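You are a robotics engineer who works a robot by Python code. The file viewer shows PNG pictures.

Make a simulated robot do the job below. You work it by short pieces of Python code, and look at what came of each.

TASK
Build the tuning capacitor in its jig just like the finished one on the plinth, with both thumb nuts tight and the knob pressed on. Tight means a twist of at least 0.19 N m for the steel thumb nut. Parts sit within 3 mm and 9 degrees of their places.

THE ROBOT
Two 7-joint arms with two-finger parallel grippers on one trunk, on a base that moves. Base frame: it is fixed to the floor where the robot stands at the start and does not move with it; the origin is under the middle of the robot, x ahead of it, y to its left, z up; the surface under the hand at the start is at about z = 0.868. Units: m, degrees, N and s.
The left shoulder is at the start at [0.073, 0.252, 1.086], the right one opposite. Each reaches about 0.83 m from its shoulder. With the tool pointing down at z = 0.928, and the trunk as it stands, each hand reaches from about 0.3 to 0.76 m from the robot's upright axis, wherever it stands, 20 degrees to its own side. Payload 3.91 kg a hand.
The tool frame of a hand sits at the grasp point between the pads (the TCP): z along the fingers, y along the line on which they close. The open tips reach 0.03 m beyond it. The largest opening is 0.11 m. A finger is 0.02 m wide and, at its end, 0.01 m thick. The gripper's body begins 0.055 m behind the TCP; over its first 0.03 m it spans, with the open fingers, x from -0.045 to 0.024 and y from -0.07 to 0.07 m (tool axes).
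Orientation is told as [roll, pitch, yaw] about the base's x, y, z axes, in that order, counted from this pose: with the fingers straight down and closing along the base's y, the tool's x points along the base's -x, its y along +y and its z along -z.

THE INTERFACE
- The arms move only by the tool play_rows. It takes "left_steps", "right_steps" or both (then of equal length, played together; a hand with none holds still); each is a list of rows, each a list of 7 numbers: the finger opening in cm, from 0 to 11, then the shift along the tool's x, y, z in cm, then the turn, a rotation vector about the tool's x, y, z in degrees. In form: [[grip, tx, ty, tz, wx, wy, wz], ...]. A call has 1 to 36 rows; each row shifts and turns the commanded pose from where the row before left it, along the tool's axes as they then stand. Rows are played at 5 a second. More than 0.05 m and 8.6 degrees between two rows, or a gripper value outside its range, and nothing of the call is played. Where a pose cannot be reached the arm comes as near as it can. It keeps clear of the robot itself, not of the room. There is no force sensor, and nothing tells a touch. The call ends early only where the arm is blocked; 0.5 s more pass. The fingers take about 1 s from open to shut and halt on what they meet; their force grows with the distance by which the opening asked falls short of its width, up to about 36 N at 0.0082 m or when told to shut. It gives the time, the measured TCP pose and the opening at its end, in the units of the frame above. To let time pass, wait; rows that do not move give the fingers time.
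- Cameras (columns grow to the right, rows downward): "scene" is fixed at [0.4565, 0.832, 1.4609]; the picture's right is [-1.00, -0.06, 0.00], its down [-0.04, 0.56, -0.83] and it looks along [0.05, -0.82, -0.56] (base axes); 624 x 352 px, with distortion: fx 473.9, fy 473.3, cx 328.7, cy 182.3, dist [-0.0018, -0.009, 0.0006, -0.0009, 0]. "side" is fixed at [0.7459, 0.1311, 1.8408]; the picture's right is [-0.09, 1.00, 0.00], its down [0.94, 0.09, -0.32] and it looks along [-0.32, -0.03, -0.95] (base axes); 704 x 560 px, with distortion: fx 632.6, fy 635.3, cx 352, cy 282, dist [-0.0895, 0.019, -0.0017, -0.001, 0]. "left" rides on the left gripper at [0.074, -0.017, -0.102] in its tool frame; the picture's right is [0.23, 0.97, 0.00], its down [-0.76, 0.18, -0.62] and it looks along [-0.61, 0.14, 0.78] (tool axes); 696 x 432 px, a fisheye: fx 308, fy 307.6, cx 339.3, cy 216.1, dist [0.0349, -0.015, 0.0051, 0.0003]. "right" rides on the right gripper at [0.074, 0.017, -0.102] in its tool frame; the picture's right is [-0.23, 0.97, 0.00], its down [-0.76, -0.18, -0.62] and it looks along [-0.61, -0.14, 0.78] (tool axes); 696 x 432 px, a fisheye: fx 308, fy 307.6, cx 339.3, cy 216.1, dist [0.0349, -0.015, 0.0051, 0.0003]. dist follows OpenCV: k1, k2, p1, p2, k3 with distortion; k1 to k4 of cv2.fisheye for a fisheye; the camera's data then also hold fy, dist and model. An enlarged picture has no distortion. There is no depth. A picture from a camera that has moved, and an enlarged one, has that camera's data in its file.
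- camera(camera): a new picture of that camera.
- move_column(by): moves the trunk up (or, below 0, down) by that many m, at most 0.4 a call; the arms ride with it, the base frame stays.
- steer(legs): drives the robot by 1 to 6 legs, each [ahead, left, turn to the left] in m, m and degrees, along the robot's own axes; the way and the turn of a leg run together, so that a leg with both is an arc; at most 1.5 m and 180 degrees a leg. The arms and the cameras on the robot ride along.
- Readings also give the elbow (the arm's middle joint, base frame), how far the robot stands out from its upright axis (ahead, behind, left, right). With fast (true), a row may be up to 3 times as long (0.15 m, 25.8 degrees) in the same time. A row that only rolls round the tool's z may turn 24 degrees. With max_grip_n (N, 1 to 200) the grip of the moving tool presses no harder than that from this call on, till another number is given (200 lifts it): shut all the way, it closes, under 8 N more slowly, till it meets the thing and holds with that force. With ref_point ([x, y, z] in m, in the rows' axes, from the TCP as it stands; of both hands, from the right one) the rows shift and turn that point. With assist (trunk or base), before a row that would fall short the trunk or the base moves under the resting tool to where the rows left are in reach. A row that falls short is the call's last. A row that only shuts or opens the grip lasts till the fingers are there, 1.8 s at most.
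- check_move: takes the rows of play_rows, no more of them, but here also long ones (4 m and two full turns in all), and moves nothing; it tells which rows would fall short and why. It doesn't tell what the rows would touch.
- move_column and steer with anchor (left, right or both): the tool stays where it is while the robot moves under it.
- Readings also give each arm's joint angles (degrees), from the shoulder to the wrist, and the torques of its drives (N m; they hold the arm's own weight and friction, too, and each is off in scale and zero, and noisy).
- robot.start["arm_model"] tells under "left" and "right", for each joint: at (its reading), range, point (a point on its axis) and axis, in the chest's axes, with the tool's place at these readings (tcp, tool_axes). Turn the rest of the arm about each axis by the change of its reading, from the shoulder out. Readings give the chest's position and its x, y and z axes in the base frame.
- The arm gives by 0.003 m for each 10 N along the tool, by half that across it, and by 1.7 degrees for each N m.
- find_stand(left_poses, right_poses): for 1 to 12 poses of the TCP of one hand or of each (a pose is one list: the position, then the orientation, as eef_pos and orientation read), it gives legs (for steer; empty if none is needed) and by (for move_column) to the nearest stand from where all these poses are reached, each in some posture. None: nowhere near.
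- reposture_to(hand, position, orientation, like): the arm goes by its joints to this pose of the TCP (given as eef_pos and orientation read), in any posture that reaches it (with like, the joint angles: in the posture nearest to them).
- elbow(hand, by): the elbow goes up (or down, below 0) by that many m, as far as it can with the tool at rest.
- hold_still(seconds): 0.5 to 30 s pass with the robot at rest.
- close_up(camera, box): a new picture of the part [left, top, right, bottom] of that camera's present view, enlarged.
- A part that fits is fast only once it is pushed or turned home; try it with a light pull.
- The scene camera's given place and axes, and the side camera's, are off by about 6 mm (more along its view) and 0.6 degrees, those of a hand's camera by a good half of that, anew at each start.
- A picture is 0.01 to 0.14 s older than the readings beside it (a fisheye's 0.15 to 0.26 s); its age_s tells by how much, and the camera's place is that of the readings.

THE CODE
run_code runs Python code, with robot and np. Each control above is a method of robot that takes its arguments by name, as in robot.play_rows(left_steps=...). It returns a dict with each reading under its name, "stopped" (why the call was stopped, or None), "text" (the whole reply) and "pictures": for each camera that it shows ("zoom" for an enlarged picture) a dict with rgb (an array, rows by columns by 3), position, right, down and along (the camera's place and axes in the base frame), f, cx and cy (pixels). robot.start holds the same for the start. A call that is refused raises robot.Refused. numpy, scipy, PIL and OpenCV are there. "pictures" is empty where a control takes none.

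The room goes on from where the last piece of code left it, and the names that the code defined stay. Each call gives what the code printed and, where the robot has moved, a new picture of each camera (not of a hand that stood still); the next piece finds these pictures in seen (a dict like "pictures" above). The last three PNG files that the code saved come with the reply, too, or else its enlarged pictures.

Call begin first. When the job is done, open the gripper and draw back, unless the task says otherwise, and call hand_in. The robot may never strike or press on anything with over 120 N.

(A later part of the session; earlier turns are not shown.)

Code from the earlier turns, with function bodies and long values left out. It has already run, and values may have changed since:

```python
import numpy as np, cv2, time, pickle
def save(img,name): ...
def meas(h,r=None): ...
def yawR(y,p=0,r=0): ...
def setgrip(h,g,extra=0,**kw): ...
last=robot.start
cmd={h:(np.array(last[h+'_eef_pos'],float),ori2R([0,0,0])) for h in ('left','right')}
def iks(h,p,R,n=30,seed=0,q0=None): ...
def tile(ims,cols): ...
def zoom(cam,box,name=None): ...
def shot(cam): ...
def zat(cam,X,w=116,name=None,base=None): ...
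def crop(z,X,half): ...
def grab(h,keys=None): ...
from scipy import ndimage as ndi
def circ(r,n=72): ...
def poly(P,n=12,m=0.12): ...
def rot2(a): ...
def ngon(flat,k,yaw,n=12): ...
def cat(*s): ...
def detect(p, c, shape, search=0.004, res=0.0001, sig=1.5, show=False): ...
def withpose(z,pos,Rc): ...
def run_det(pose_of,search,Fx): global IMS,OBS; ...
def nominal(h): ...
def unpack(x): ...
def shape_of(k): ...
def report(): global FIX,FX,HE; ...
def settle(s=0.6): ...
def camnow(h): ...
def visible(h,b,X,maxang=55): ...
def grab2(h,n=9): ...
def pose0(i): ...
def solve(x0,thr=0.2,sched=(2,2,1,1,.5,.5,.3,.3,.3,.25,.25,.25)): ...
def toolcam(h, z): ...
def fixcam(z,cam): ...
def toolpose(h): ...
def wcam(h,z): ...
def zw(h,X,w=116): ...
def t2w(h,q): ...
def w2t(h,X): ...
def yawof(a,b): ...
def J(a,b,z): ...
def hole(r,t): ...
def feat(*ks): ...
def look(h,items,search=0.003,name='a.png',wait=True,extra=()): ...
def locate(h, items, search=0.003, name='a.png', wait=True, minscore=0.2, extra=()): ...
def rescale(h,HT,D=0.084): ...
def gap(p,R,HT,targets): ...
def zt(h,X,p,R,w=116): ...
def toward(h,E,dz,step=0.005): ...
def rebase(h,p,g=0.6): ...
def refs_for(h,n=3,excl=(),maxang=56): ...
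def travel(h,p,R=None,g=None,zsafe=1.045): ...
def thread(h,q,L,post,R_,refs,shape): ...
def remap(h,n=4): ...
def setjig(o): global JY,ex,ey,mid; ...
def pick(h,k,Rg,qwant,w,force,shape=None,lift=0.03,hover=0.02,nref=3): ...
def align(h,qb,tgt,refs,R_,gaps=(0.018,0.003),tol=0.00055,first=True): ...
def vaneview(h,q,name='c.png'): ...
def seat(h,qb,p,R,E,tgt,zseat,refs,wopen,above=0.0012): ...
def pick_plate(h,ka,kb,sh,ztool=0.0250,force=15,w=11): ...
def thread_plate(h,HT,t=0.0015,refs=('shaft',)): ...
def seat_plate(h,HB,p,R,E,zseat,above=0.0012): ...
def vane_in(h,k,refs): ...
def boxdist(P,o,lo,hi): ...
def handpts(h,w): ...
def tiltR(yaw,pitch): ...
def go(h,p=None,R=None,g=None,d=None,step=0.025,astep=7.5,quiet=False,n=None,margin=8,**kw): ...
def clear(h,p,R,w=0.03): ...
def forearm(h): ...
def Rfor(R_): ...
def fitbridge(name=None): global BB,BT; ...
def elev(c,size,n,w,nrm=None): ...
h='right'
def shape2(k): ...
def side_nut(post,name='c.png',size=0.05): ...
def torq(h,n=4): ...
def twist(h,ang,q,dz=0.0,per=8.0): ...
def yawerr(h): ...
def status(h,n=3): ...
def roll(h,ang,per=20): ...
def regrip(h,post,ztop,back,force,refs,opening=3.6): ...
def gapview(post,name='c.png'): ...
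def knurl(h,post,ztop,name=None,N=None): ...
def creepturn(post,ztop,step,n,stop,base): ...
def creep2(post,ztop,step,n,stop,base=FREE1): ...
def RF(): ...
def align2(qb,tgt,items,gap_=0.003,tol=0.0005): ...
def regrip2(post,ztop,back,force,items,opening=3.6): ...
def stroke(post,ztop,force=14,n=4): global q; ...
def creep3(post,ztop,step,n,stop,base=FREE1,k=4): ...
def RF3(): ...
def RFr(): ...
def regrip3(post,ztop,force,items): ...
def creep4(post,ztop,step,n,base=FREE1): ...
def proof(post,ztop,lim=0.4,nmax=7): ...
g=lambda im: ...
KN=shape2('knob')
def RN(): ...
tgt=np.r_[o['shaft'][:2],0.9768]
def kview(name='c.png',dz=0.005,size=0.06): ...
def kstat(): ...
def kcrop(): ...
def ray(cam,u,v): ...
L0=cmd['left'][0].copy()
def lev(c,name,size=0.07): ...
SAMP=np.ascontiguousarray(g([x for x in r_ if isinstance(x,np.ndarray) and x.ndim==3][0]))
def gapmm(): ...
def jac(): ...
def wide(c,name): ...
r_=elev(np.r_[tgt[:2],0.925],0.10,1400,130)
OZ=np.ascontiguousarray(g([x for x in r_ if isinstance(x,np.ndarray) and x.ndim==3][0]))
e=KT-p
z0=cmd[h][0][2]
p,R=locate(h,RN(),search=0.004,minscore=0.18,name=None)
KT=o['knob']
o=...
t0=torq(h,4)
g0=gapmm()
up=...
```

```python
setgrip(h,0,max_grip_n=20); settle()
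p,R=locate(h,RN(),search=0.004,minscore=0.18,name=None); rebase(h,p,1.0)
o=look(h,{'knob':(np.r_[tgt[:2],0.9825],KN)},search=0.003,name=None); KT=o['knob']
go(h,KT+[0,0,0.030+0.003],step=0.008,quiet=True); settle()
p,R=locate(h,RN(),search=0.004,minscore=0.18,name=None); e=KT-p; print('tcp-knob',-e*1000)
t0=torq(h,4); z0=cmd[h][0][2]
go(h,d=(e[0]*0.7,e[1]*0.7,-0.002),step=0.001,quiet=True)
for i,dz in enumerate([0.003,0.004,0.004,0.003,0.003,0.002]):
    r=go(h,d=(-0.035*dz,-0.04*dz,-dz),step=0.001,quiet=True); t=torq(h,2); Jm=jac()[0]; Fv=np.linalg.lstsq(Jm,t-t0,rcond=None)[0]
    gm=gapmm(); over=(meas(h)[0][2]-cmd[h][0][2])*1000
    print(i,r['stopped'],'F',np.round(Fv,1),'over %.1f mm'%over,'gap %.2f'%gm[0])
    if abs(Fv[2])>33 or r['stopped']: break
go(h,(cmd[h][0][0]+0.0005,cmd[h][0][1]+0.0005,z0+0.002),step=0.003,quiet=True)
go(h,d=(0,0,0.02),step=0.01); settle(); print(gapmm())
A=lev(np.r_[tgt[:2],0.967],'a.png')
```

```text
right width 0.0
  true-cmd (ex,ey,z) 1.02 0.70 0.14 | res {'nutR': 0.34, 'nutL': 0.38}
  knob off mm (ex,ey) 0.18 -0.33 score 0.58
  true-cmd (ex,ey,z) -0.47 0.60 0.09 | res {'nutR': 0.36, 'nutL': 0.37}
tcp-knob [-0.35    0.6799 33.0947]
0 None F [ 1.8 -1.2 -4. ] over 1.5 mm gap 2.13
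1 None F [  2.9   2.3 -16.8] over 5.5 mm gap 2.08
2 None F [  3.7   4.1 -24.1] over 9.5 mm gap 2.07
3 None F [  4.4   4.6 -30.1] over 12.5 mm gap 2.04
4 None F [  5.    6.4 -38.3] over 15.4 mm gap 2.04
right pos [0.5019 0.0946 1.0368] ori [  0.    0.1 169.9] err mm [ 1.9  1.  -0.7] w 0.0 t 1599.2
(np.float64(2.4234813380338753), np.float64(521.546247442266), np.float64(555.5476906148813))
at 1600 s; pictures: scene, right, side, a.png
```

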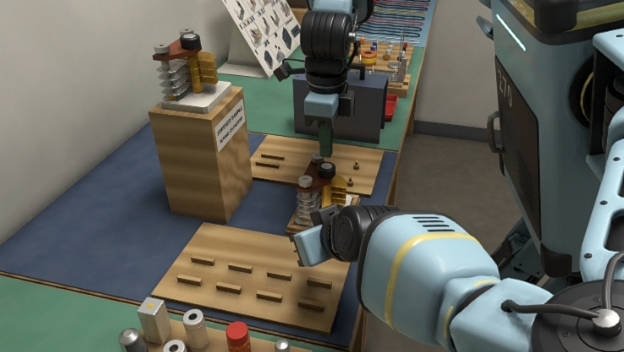

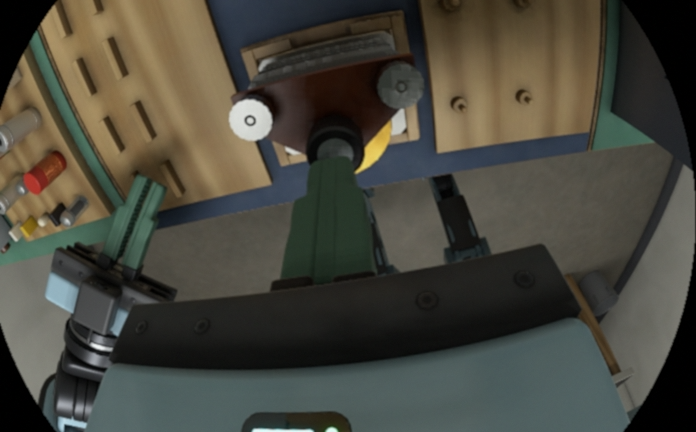

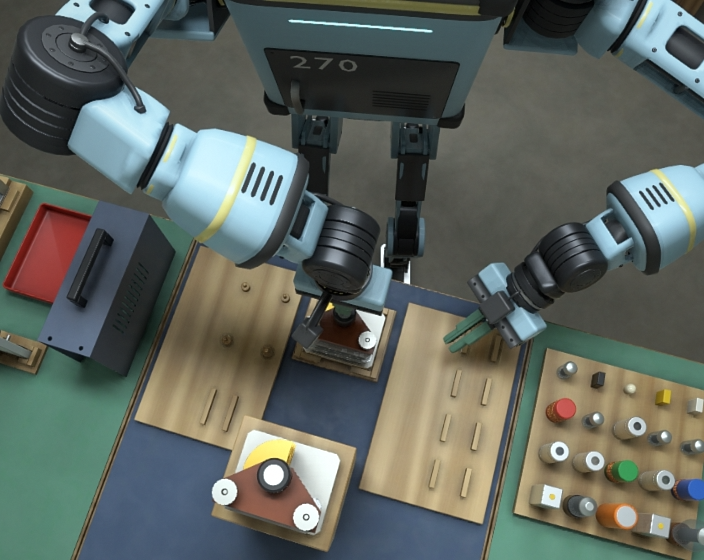

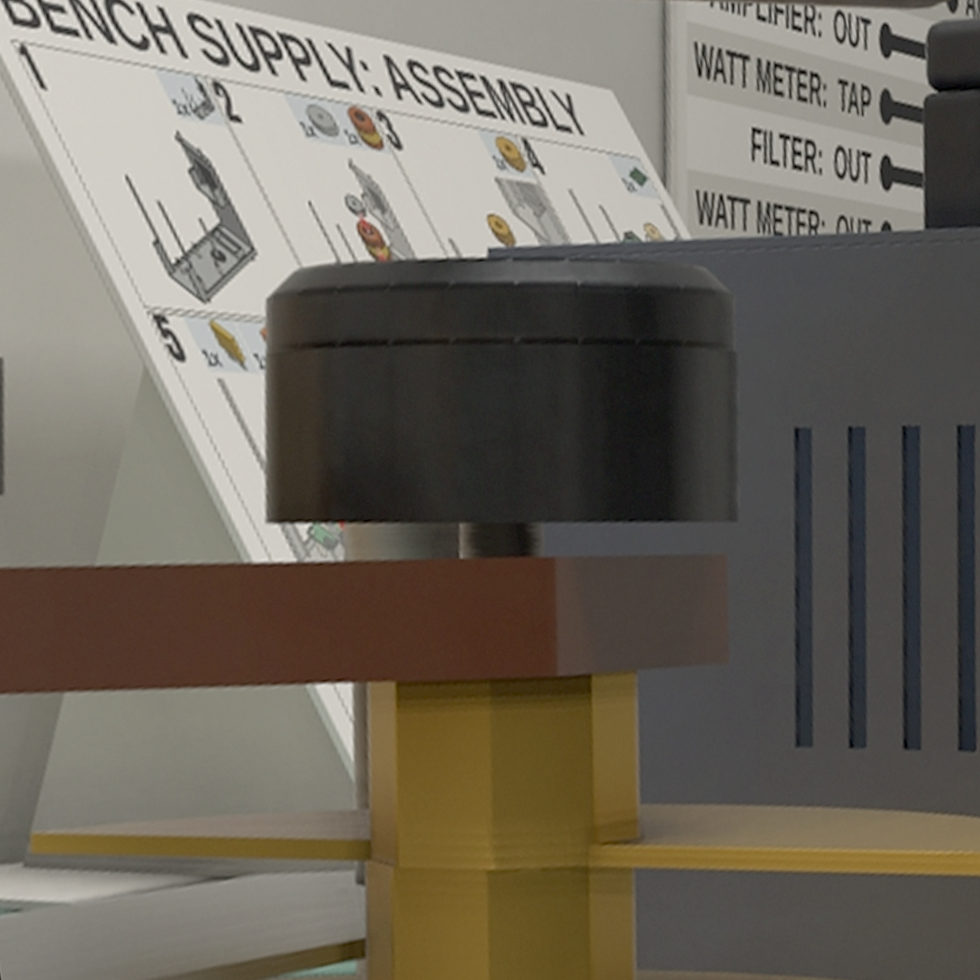

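```python
OURS=wide(np.r_[tgt[:2],0.932]+[0.012,0.004,0],'a.png')
def edge(im,rows,cols,axis):
    b=im[rows[0]:rows[1],cols[0]:cols[1]].astype(float).mean(1-axis); d=np.linalg.norm(ndi.gaussian_filter1d(b,1.0,axis=0,order=1),axis=1)
    i=int(np.argmax(d[2:-2]))+2; return (rows[0] if axis==0 else cols[0])+i+0.5*(d[i-1]-d[i+1])/(d[i-1]-2*d[i]+d[i+1])
print('sample: long spacer',edge(SAMP,(370,440),(212,235),1),edge(SAMP,(370,440),(303,325),1),'nut top',edge(SAMP,(165,190),(250,290),0),'nut bottom',edge(SAMP,(235,256),(190,212),0),'collar foot',edge(SAMP,(858,880),(260,280),0))
setgrip(h,4.4,max_grip_n=200); settle()
p,R=locate(h,RN(),search=0.004,minscore=0.18,name=None); rebase(h,p,1.0)
o=look(h,{'knob':(np.r_[tgt[:2],0.9835],KN)},search=0.003,name=None); KT=o['knob']
go(h,KT+[0,0,0.017],step=0.008,quiet=True); settle()
for it in range(4):
    o=look(h,{'knob':(KT,KN)},search=0.003,name=None); qq=w2t(h,o['knob']); print(qq*1000)
    if np.hypot(*qq[:2])<0.0006 or it==3: break
    go(h,d=np.r_[0.7*(o['knob']-cmd[h][0])[:2],0],quiet=True)
t0=torq(h,4); setgrip(h,0,extra=3,max_grip_n=2); g0=gapmm(); print('gripped',g0)
for i in range(3):
    go(h,d=(0,0,0.0012),step=0.0006,quiet=True); t=torq(h,3); Fv=np.linalg.lstsq(jac()[0],t-t0,rcond=None)[0]; gm=gapmm()
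    print('F',np.round(Fv,1),'gap %.2f'%gm[0],'z %.4f w %.4f'%(meas(h)[0][2],last['right_grip_width']))
    if gm[0]>2.8 or Fv[2]>4: break
print(gapmm())
```

```text
sample: long spacer 223.0767550716216 312.8189068686082 nut top 176.66018028548152 nut bottom 245.9344710455828 collar foot 877.3644148049472
right width 0.044
  true-cmd (ex,ey,z) 0.48 0.93 -0.06 | res {'nutR': 0.35, 'nutL': 0.33}
  knob off mm (ex,ey) -0.05 -0.20 score 0.62
  knob off mm (ex,ey) -0.99 -0.38 score 0.62
[-1.0223  0.366  16.9982]
  knob off mm (ex,ey) -0.68 -0.38 score 0.62
[-0.0144  0.1192 17.    ]
right width 0.0333
gripped (np.float64(2.419017618854121), np.float64(520.9245922970023), np.float64(554.8634094895256))
F [-0.8  0.5  1.4] gap 2.38 z 1.0012 w 0.0333
F [ 0.7 -0.3  3.3] gap 2.40 z 1.0018 w 0.0334
F [0.3 0.3 2.3] gap 2.41 z 1.0021 w 0.0335
(np.float64(2.4172072864723915), np.float64(520.1211963206641), np.float64(554.0346145498718))
at 1617 s; pictures: scene, right, side, a.png
```

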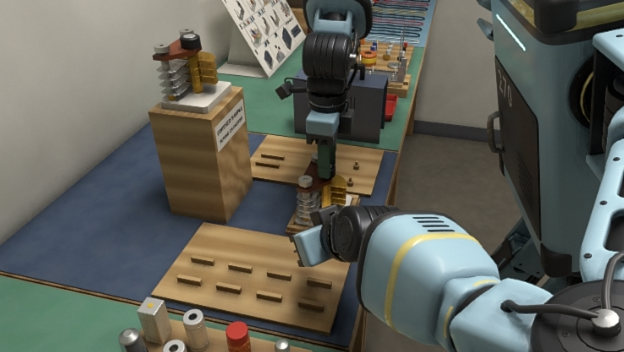

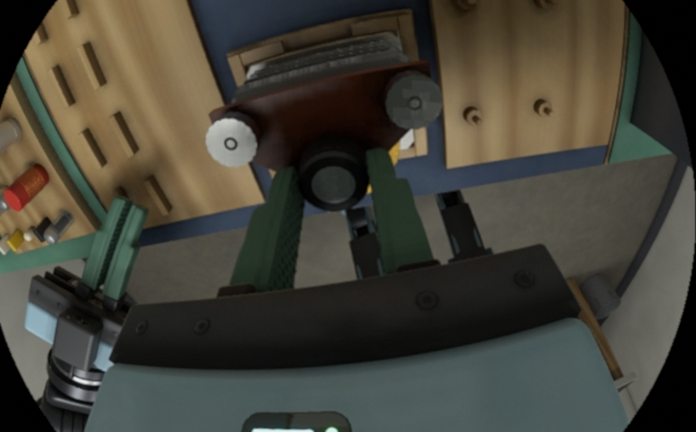

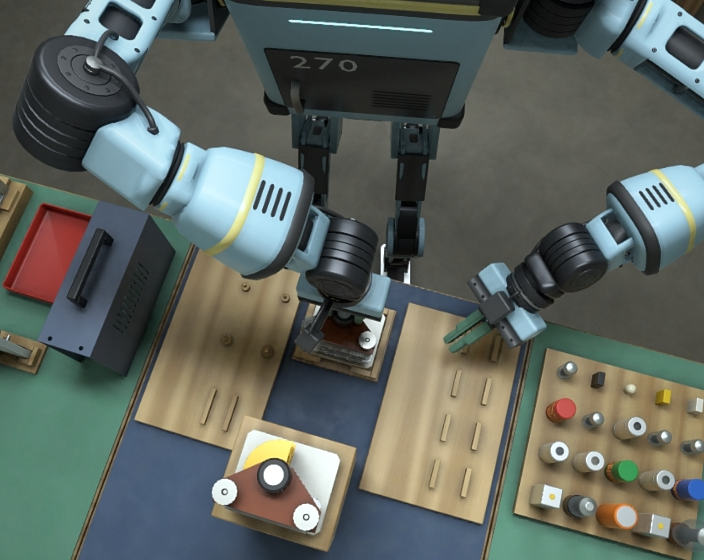

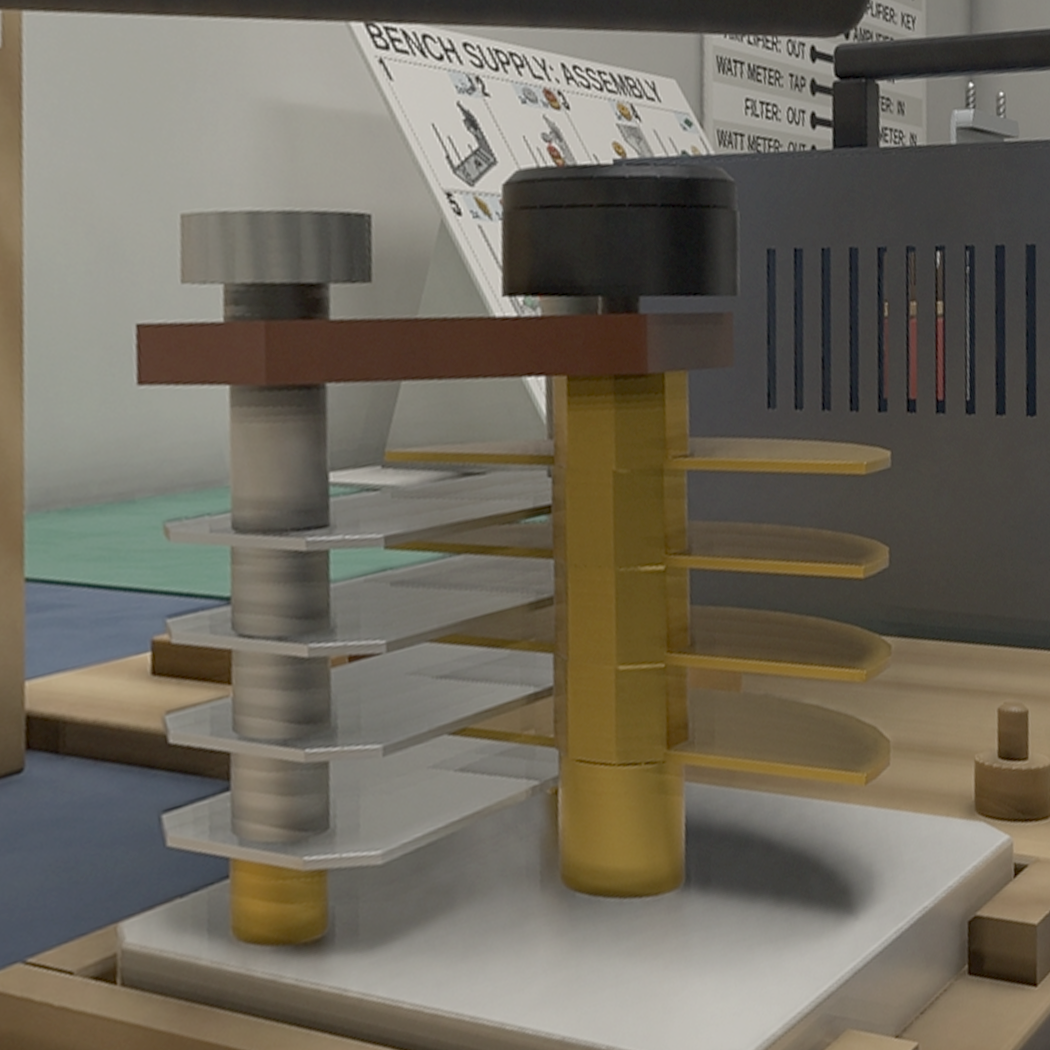

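```python
setgrip(h,4.6,max_grip_n=200)
go(h,d=(0,0,0.06),step=0.01); settle(); print(gapmm())
def prof(im,rows,cols):
    return im[rows[0]:rows[1],cols[0]:cols[1]].astype(float).mean(1)
S=dict(kl=edge(SAMP,(200,260),(495,518),1),kr=edge(SAMP,(255,270),(732,750),1),kb=edge(SAMP,(262,278),(530,590),0),br=edge(SAMP,(270,290),(380,480),0),
       sl=edge(SAMP,(370,440),(212,235),1),sr=edge(SAMP,(370,440),(303,325),1),nb=edge(SAMP,(235,256),(190,212),0),cf=edge(SAMP,(860,875),(260,280),0),sf=edge(SAMP,(860,878),(615,640),0))
O=dict(kl=edge(OURS,(230,285),(492,515),1),kr=edge(OURS,(230,285),(727,748),1),kb=edge(OURS,(287,304),(660,720),0),br=edge(OURS,(303,322),(660,720),0),
       sl=edge(OURS,(400,480),(220,242),1),sr=edge(OURS,(400,460),(317,338),1),nb=edge(OURS,(273,294),(190,215),0),cf=edge(OURS,(935,952),(270,290),0),sf=edge(OURS,(888,906),(612,637),0))
print({k:round(v,1) for k,v in S.items()}); print({k:round(v,1) for k,v in O.items()})
for nm,D in (('sample',S),('ours',O)):
    sk=(D['kr']-D['kl'])/33.5; ss=(D['sr']-D['sl'])/12.75
    print(nm,'scale %.3f %.3f'%(sk,ss),'knob bottom over base %.2f'%((D['sf']-D['kb'])/sk),'bridge top over base %.2f'%((D['sf']-D['br'])/sk),'nut over base %.2f'%((D['cf']-D['nb'])/ss))
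save(np.hstack([SAMP[120:960,140:900],OURS[140:980,130:890]]),'c.png')
```

```text
right width 0.0461
right pos [0.4988 0.0939 1.0647] ori [  0.    0.1 169.9] err mm [-0.1 -0.3  0.6] w 0.0461 t 1619.8
(np.float64(2.4044177848438), np.float64(521.1476873079175), np.float64(554.8816688292761))
{'kl': np.float64(505.7), 'kr': np.float64(750.8), 'kb': np.float64(274.0), 'br': np.float64(279.3), 'sl': np.float64(223.1), 'sr': np.float64(312.8), 'nb': np.float64(245.9), 'cf': np.float64(869.4), 'sf': np.float64(870.0)}
{'kl': np.float64(501.8), 'kr': np.float64(736.4), 'kb': np.float64(295.3), 'br': np.float64(312.4), 'sl': np.float64(229.8), 'sr': np.float64(326.1), 'nb': np.float64(283.6), 'cf': np.float64(945.3), 'sf': np.float64(897.6)}
sample scale 7.316 7.039 knob bottom over base 81.48 bridge top over base 80.75 nut over base 88.57
ours scale 7.004 7.553 knob bottom over base 85.99 bridge top over base 83.55 nut over base 87.60
at 1620 s; pictures: scene, right, side, c.png
```

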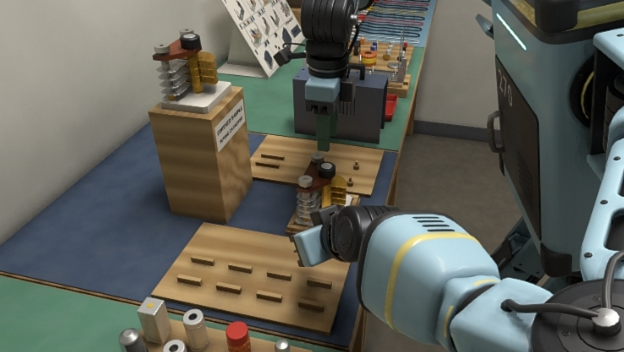

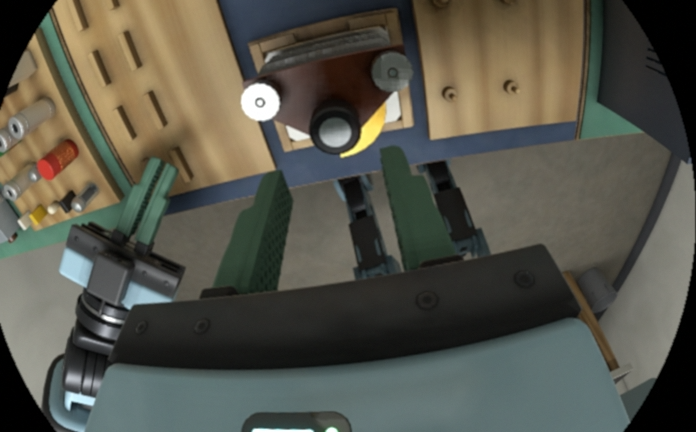

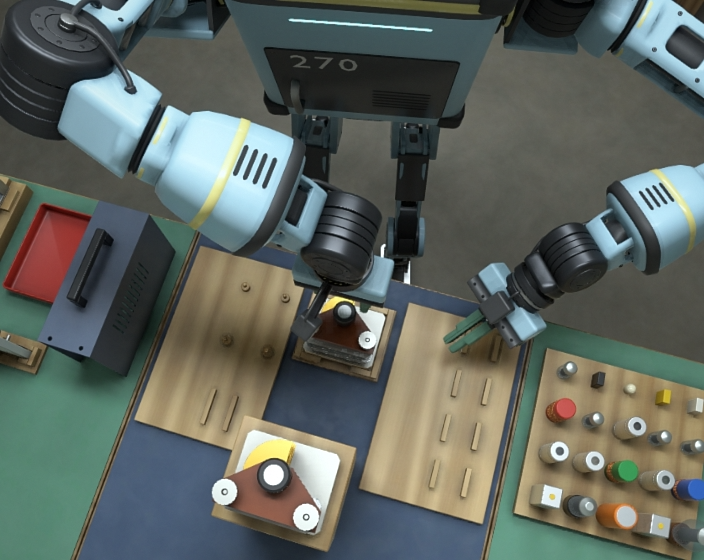

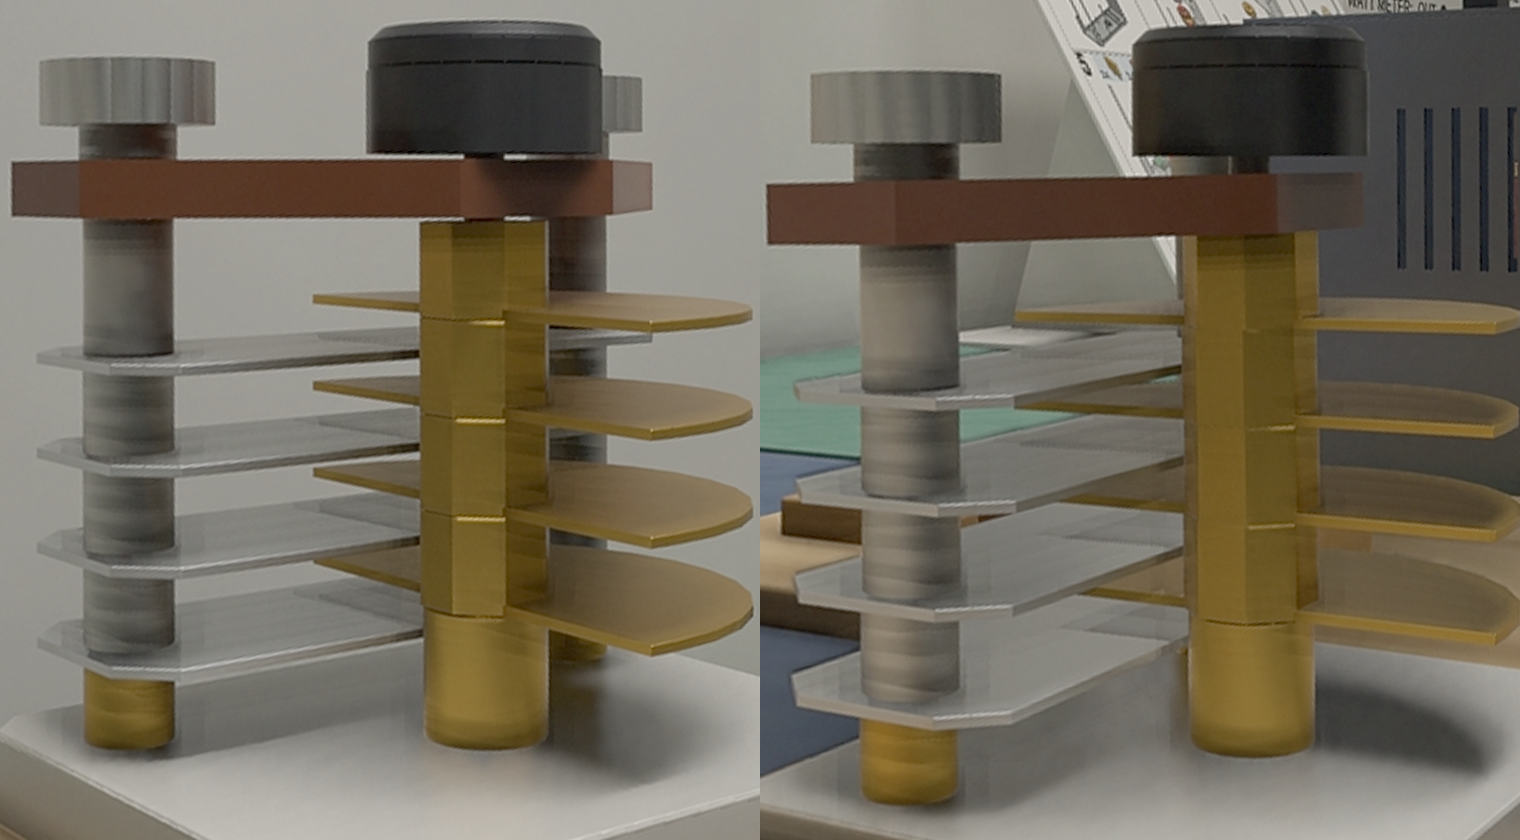

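```python
go(h,d=(0,0,0.05),quiet=True)
go(h,(0.48,-0.03,1.13),yawR(-100),quiet=True)
go(h,(0.46,-0.15,1.16),yawR(-10)); setgrip(h,8,max_grip_n=200)
go('left',L0+[0,0,0.085],step=0.025,quiet=True)
go('left',(0.47,0.36,1.2),yawR(0)); setgrip('left',8,max_grip_n=200)
settle(3)
a=robot.close_up(camera='side',box=[275,275,415,395])['pictures']['zoom']['rgb']
b=robot.close_up(camera='side',box=[190,410,370,560])['pictures']['zoom']['rgb']
save(np.hstack([cv2.resize(a,(704,600)),cv2.resize(b,(704,600))]),'a.png')
c=robot.close_up(camera='scene',box=[245,135,405,250])['pictures']['zoom']['rgb']; save(g(c),'b.png')
```

```text
right pos [ 0.4592 -0.1517  1.1604] ori [  0.1   0.  -10.2] err mm [-0.8 -1.7  0.4] w 0.0461 t 1627.7
right width 0.0802
left pos [0.4708 0.3602 1.201 ] ori [0. 0. 0.] err mm [0.8 0.2 1. ] w 0.0049 t 1633.1
left width 0.0801
at 1637 s; pictures: scene, right, left, side, a.png, b.png
```

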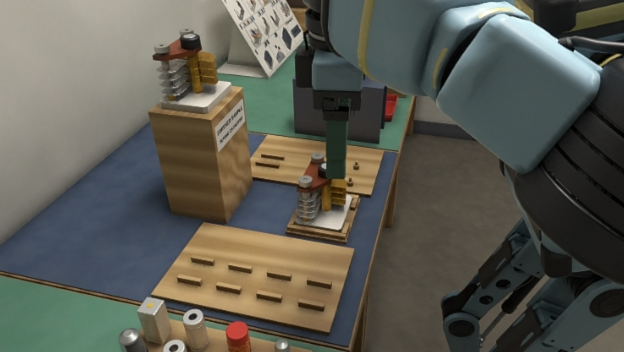

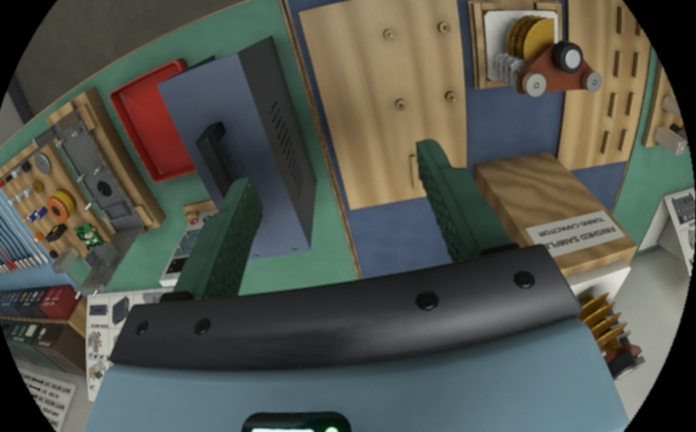

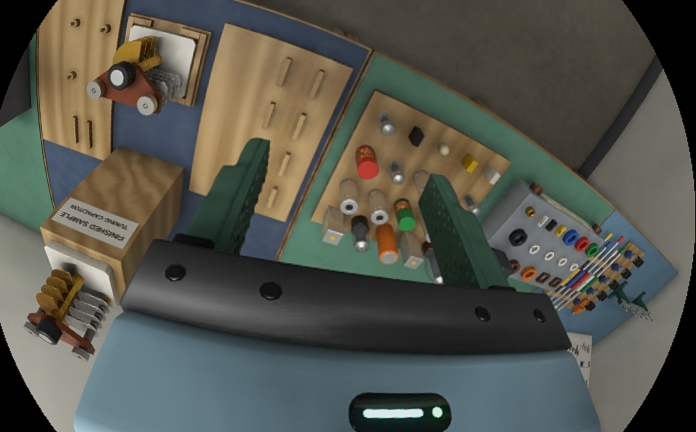

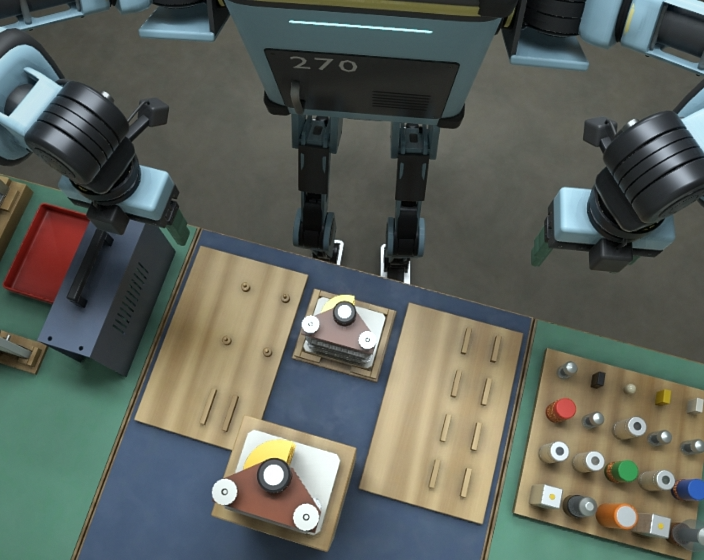

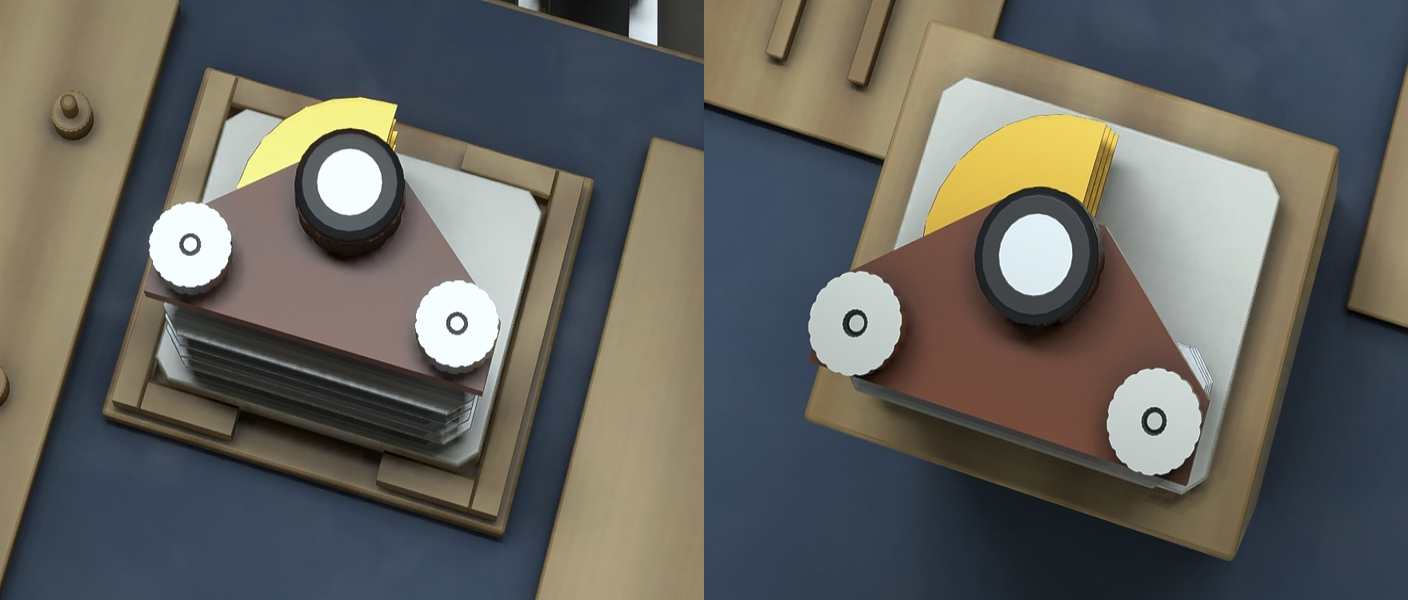

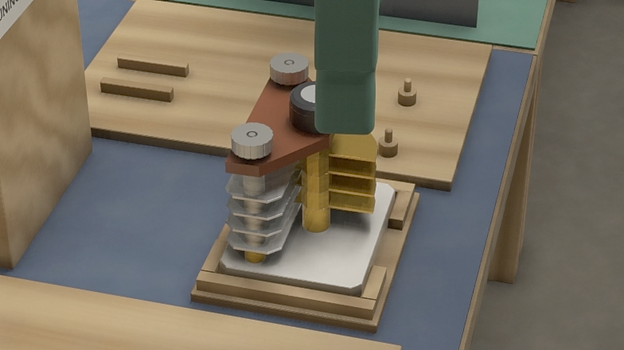

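Request:
hand_in()

```text
Handed in.
```

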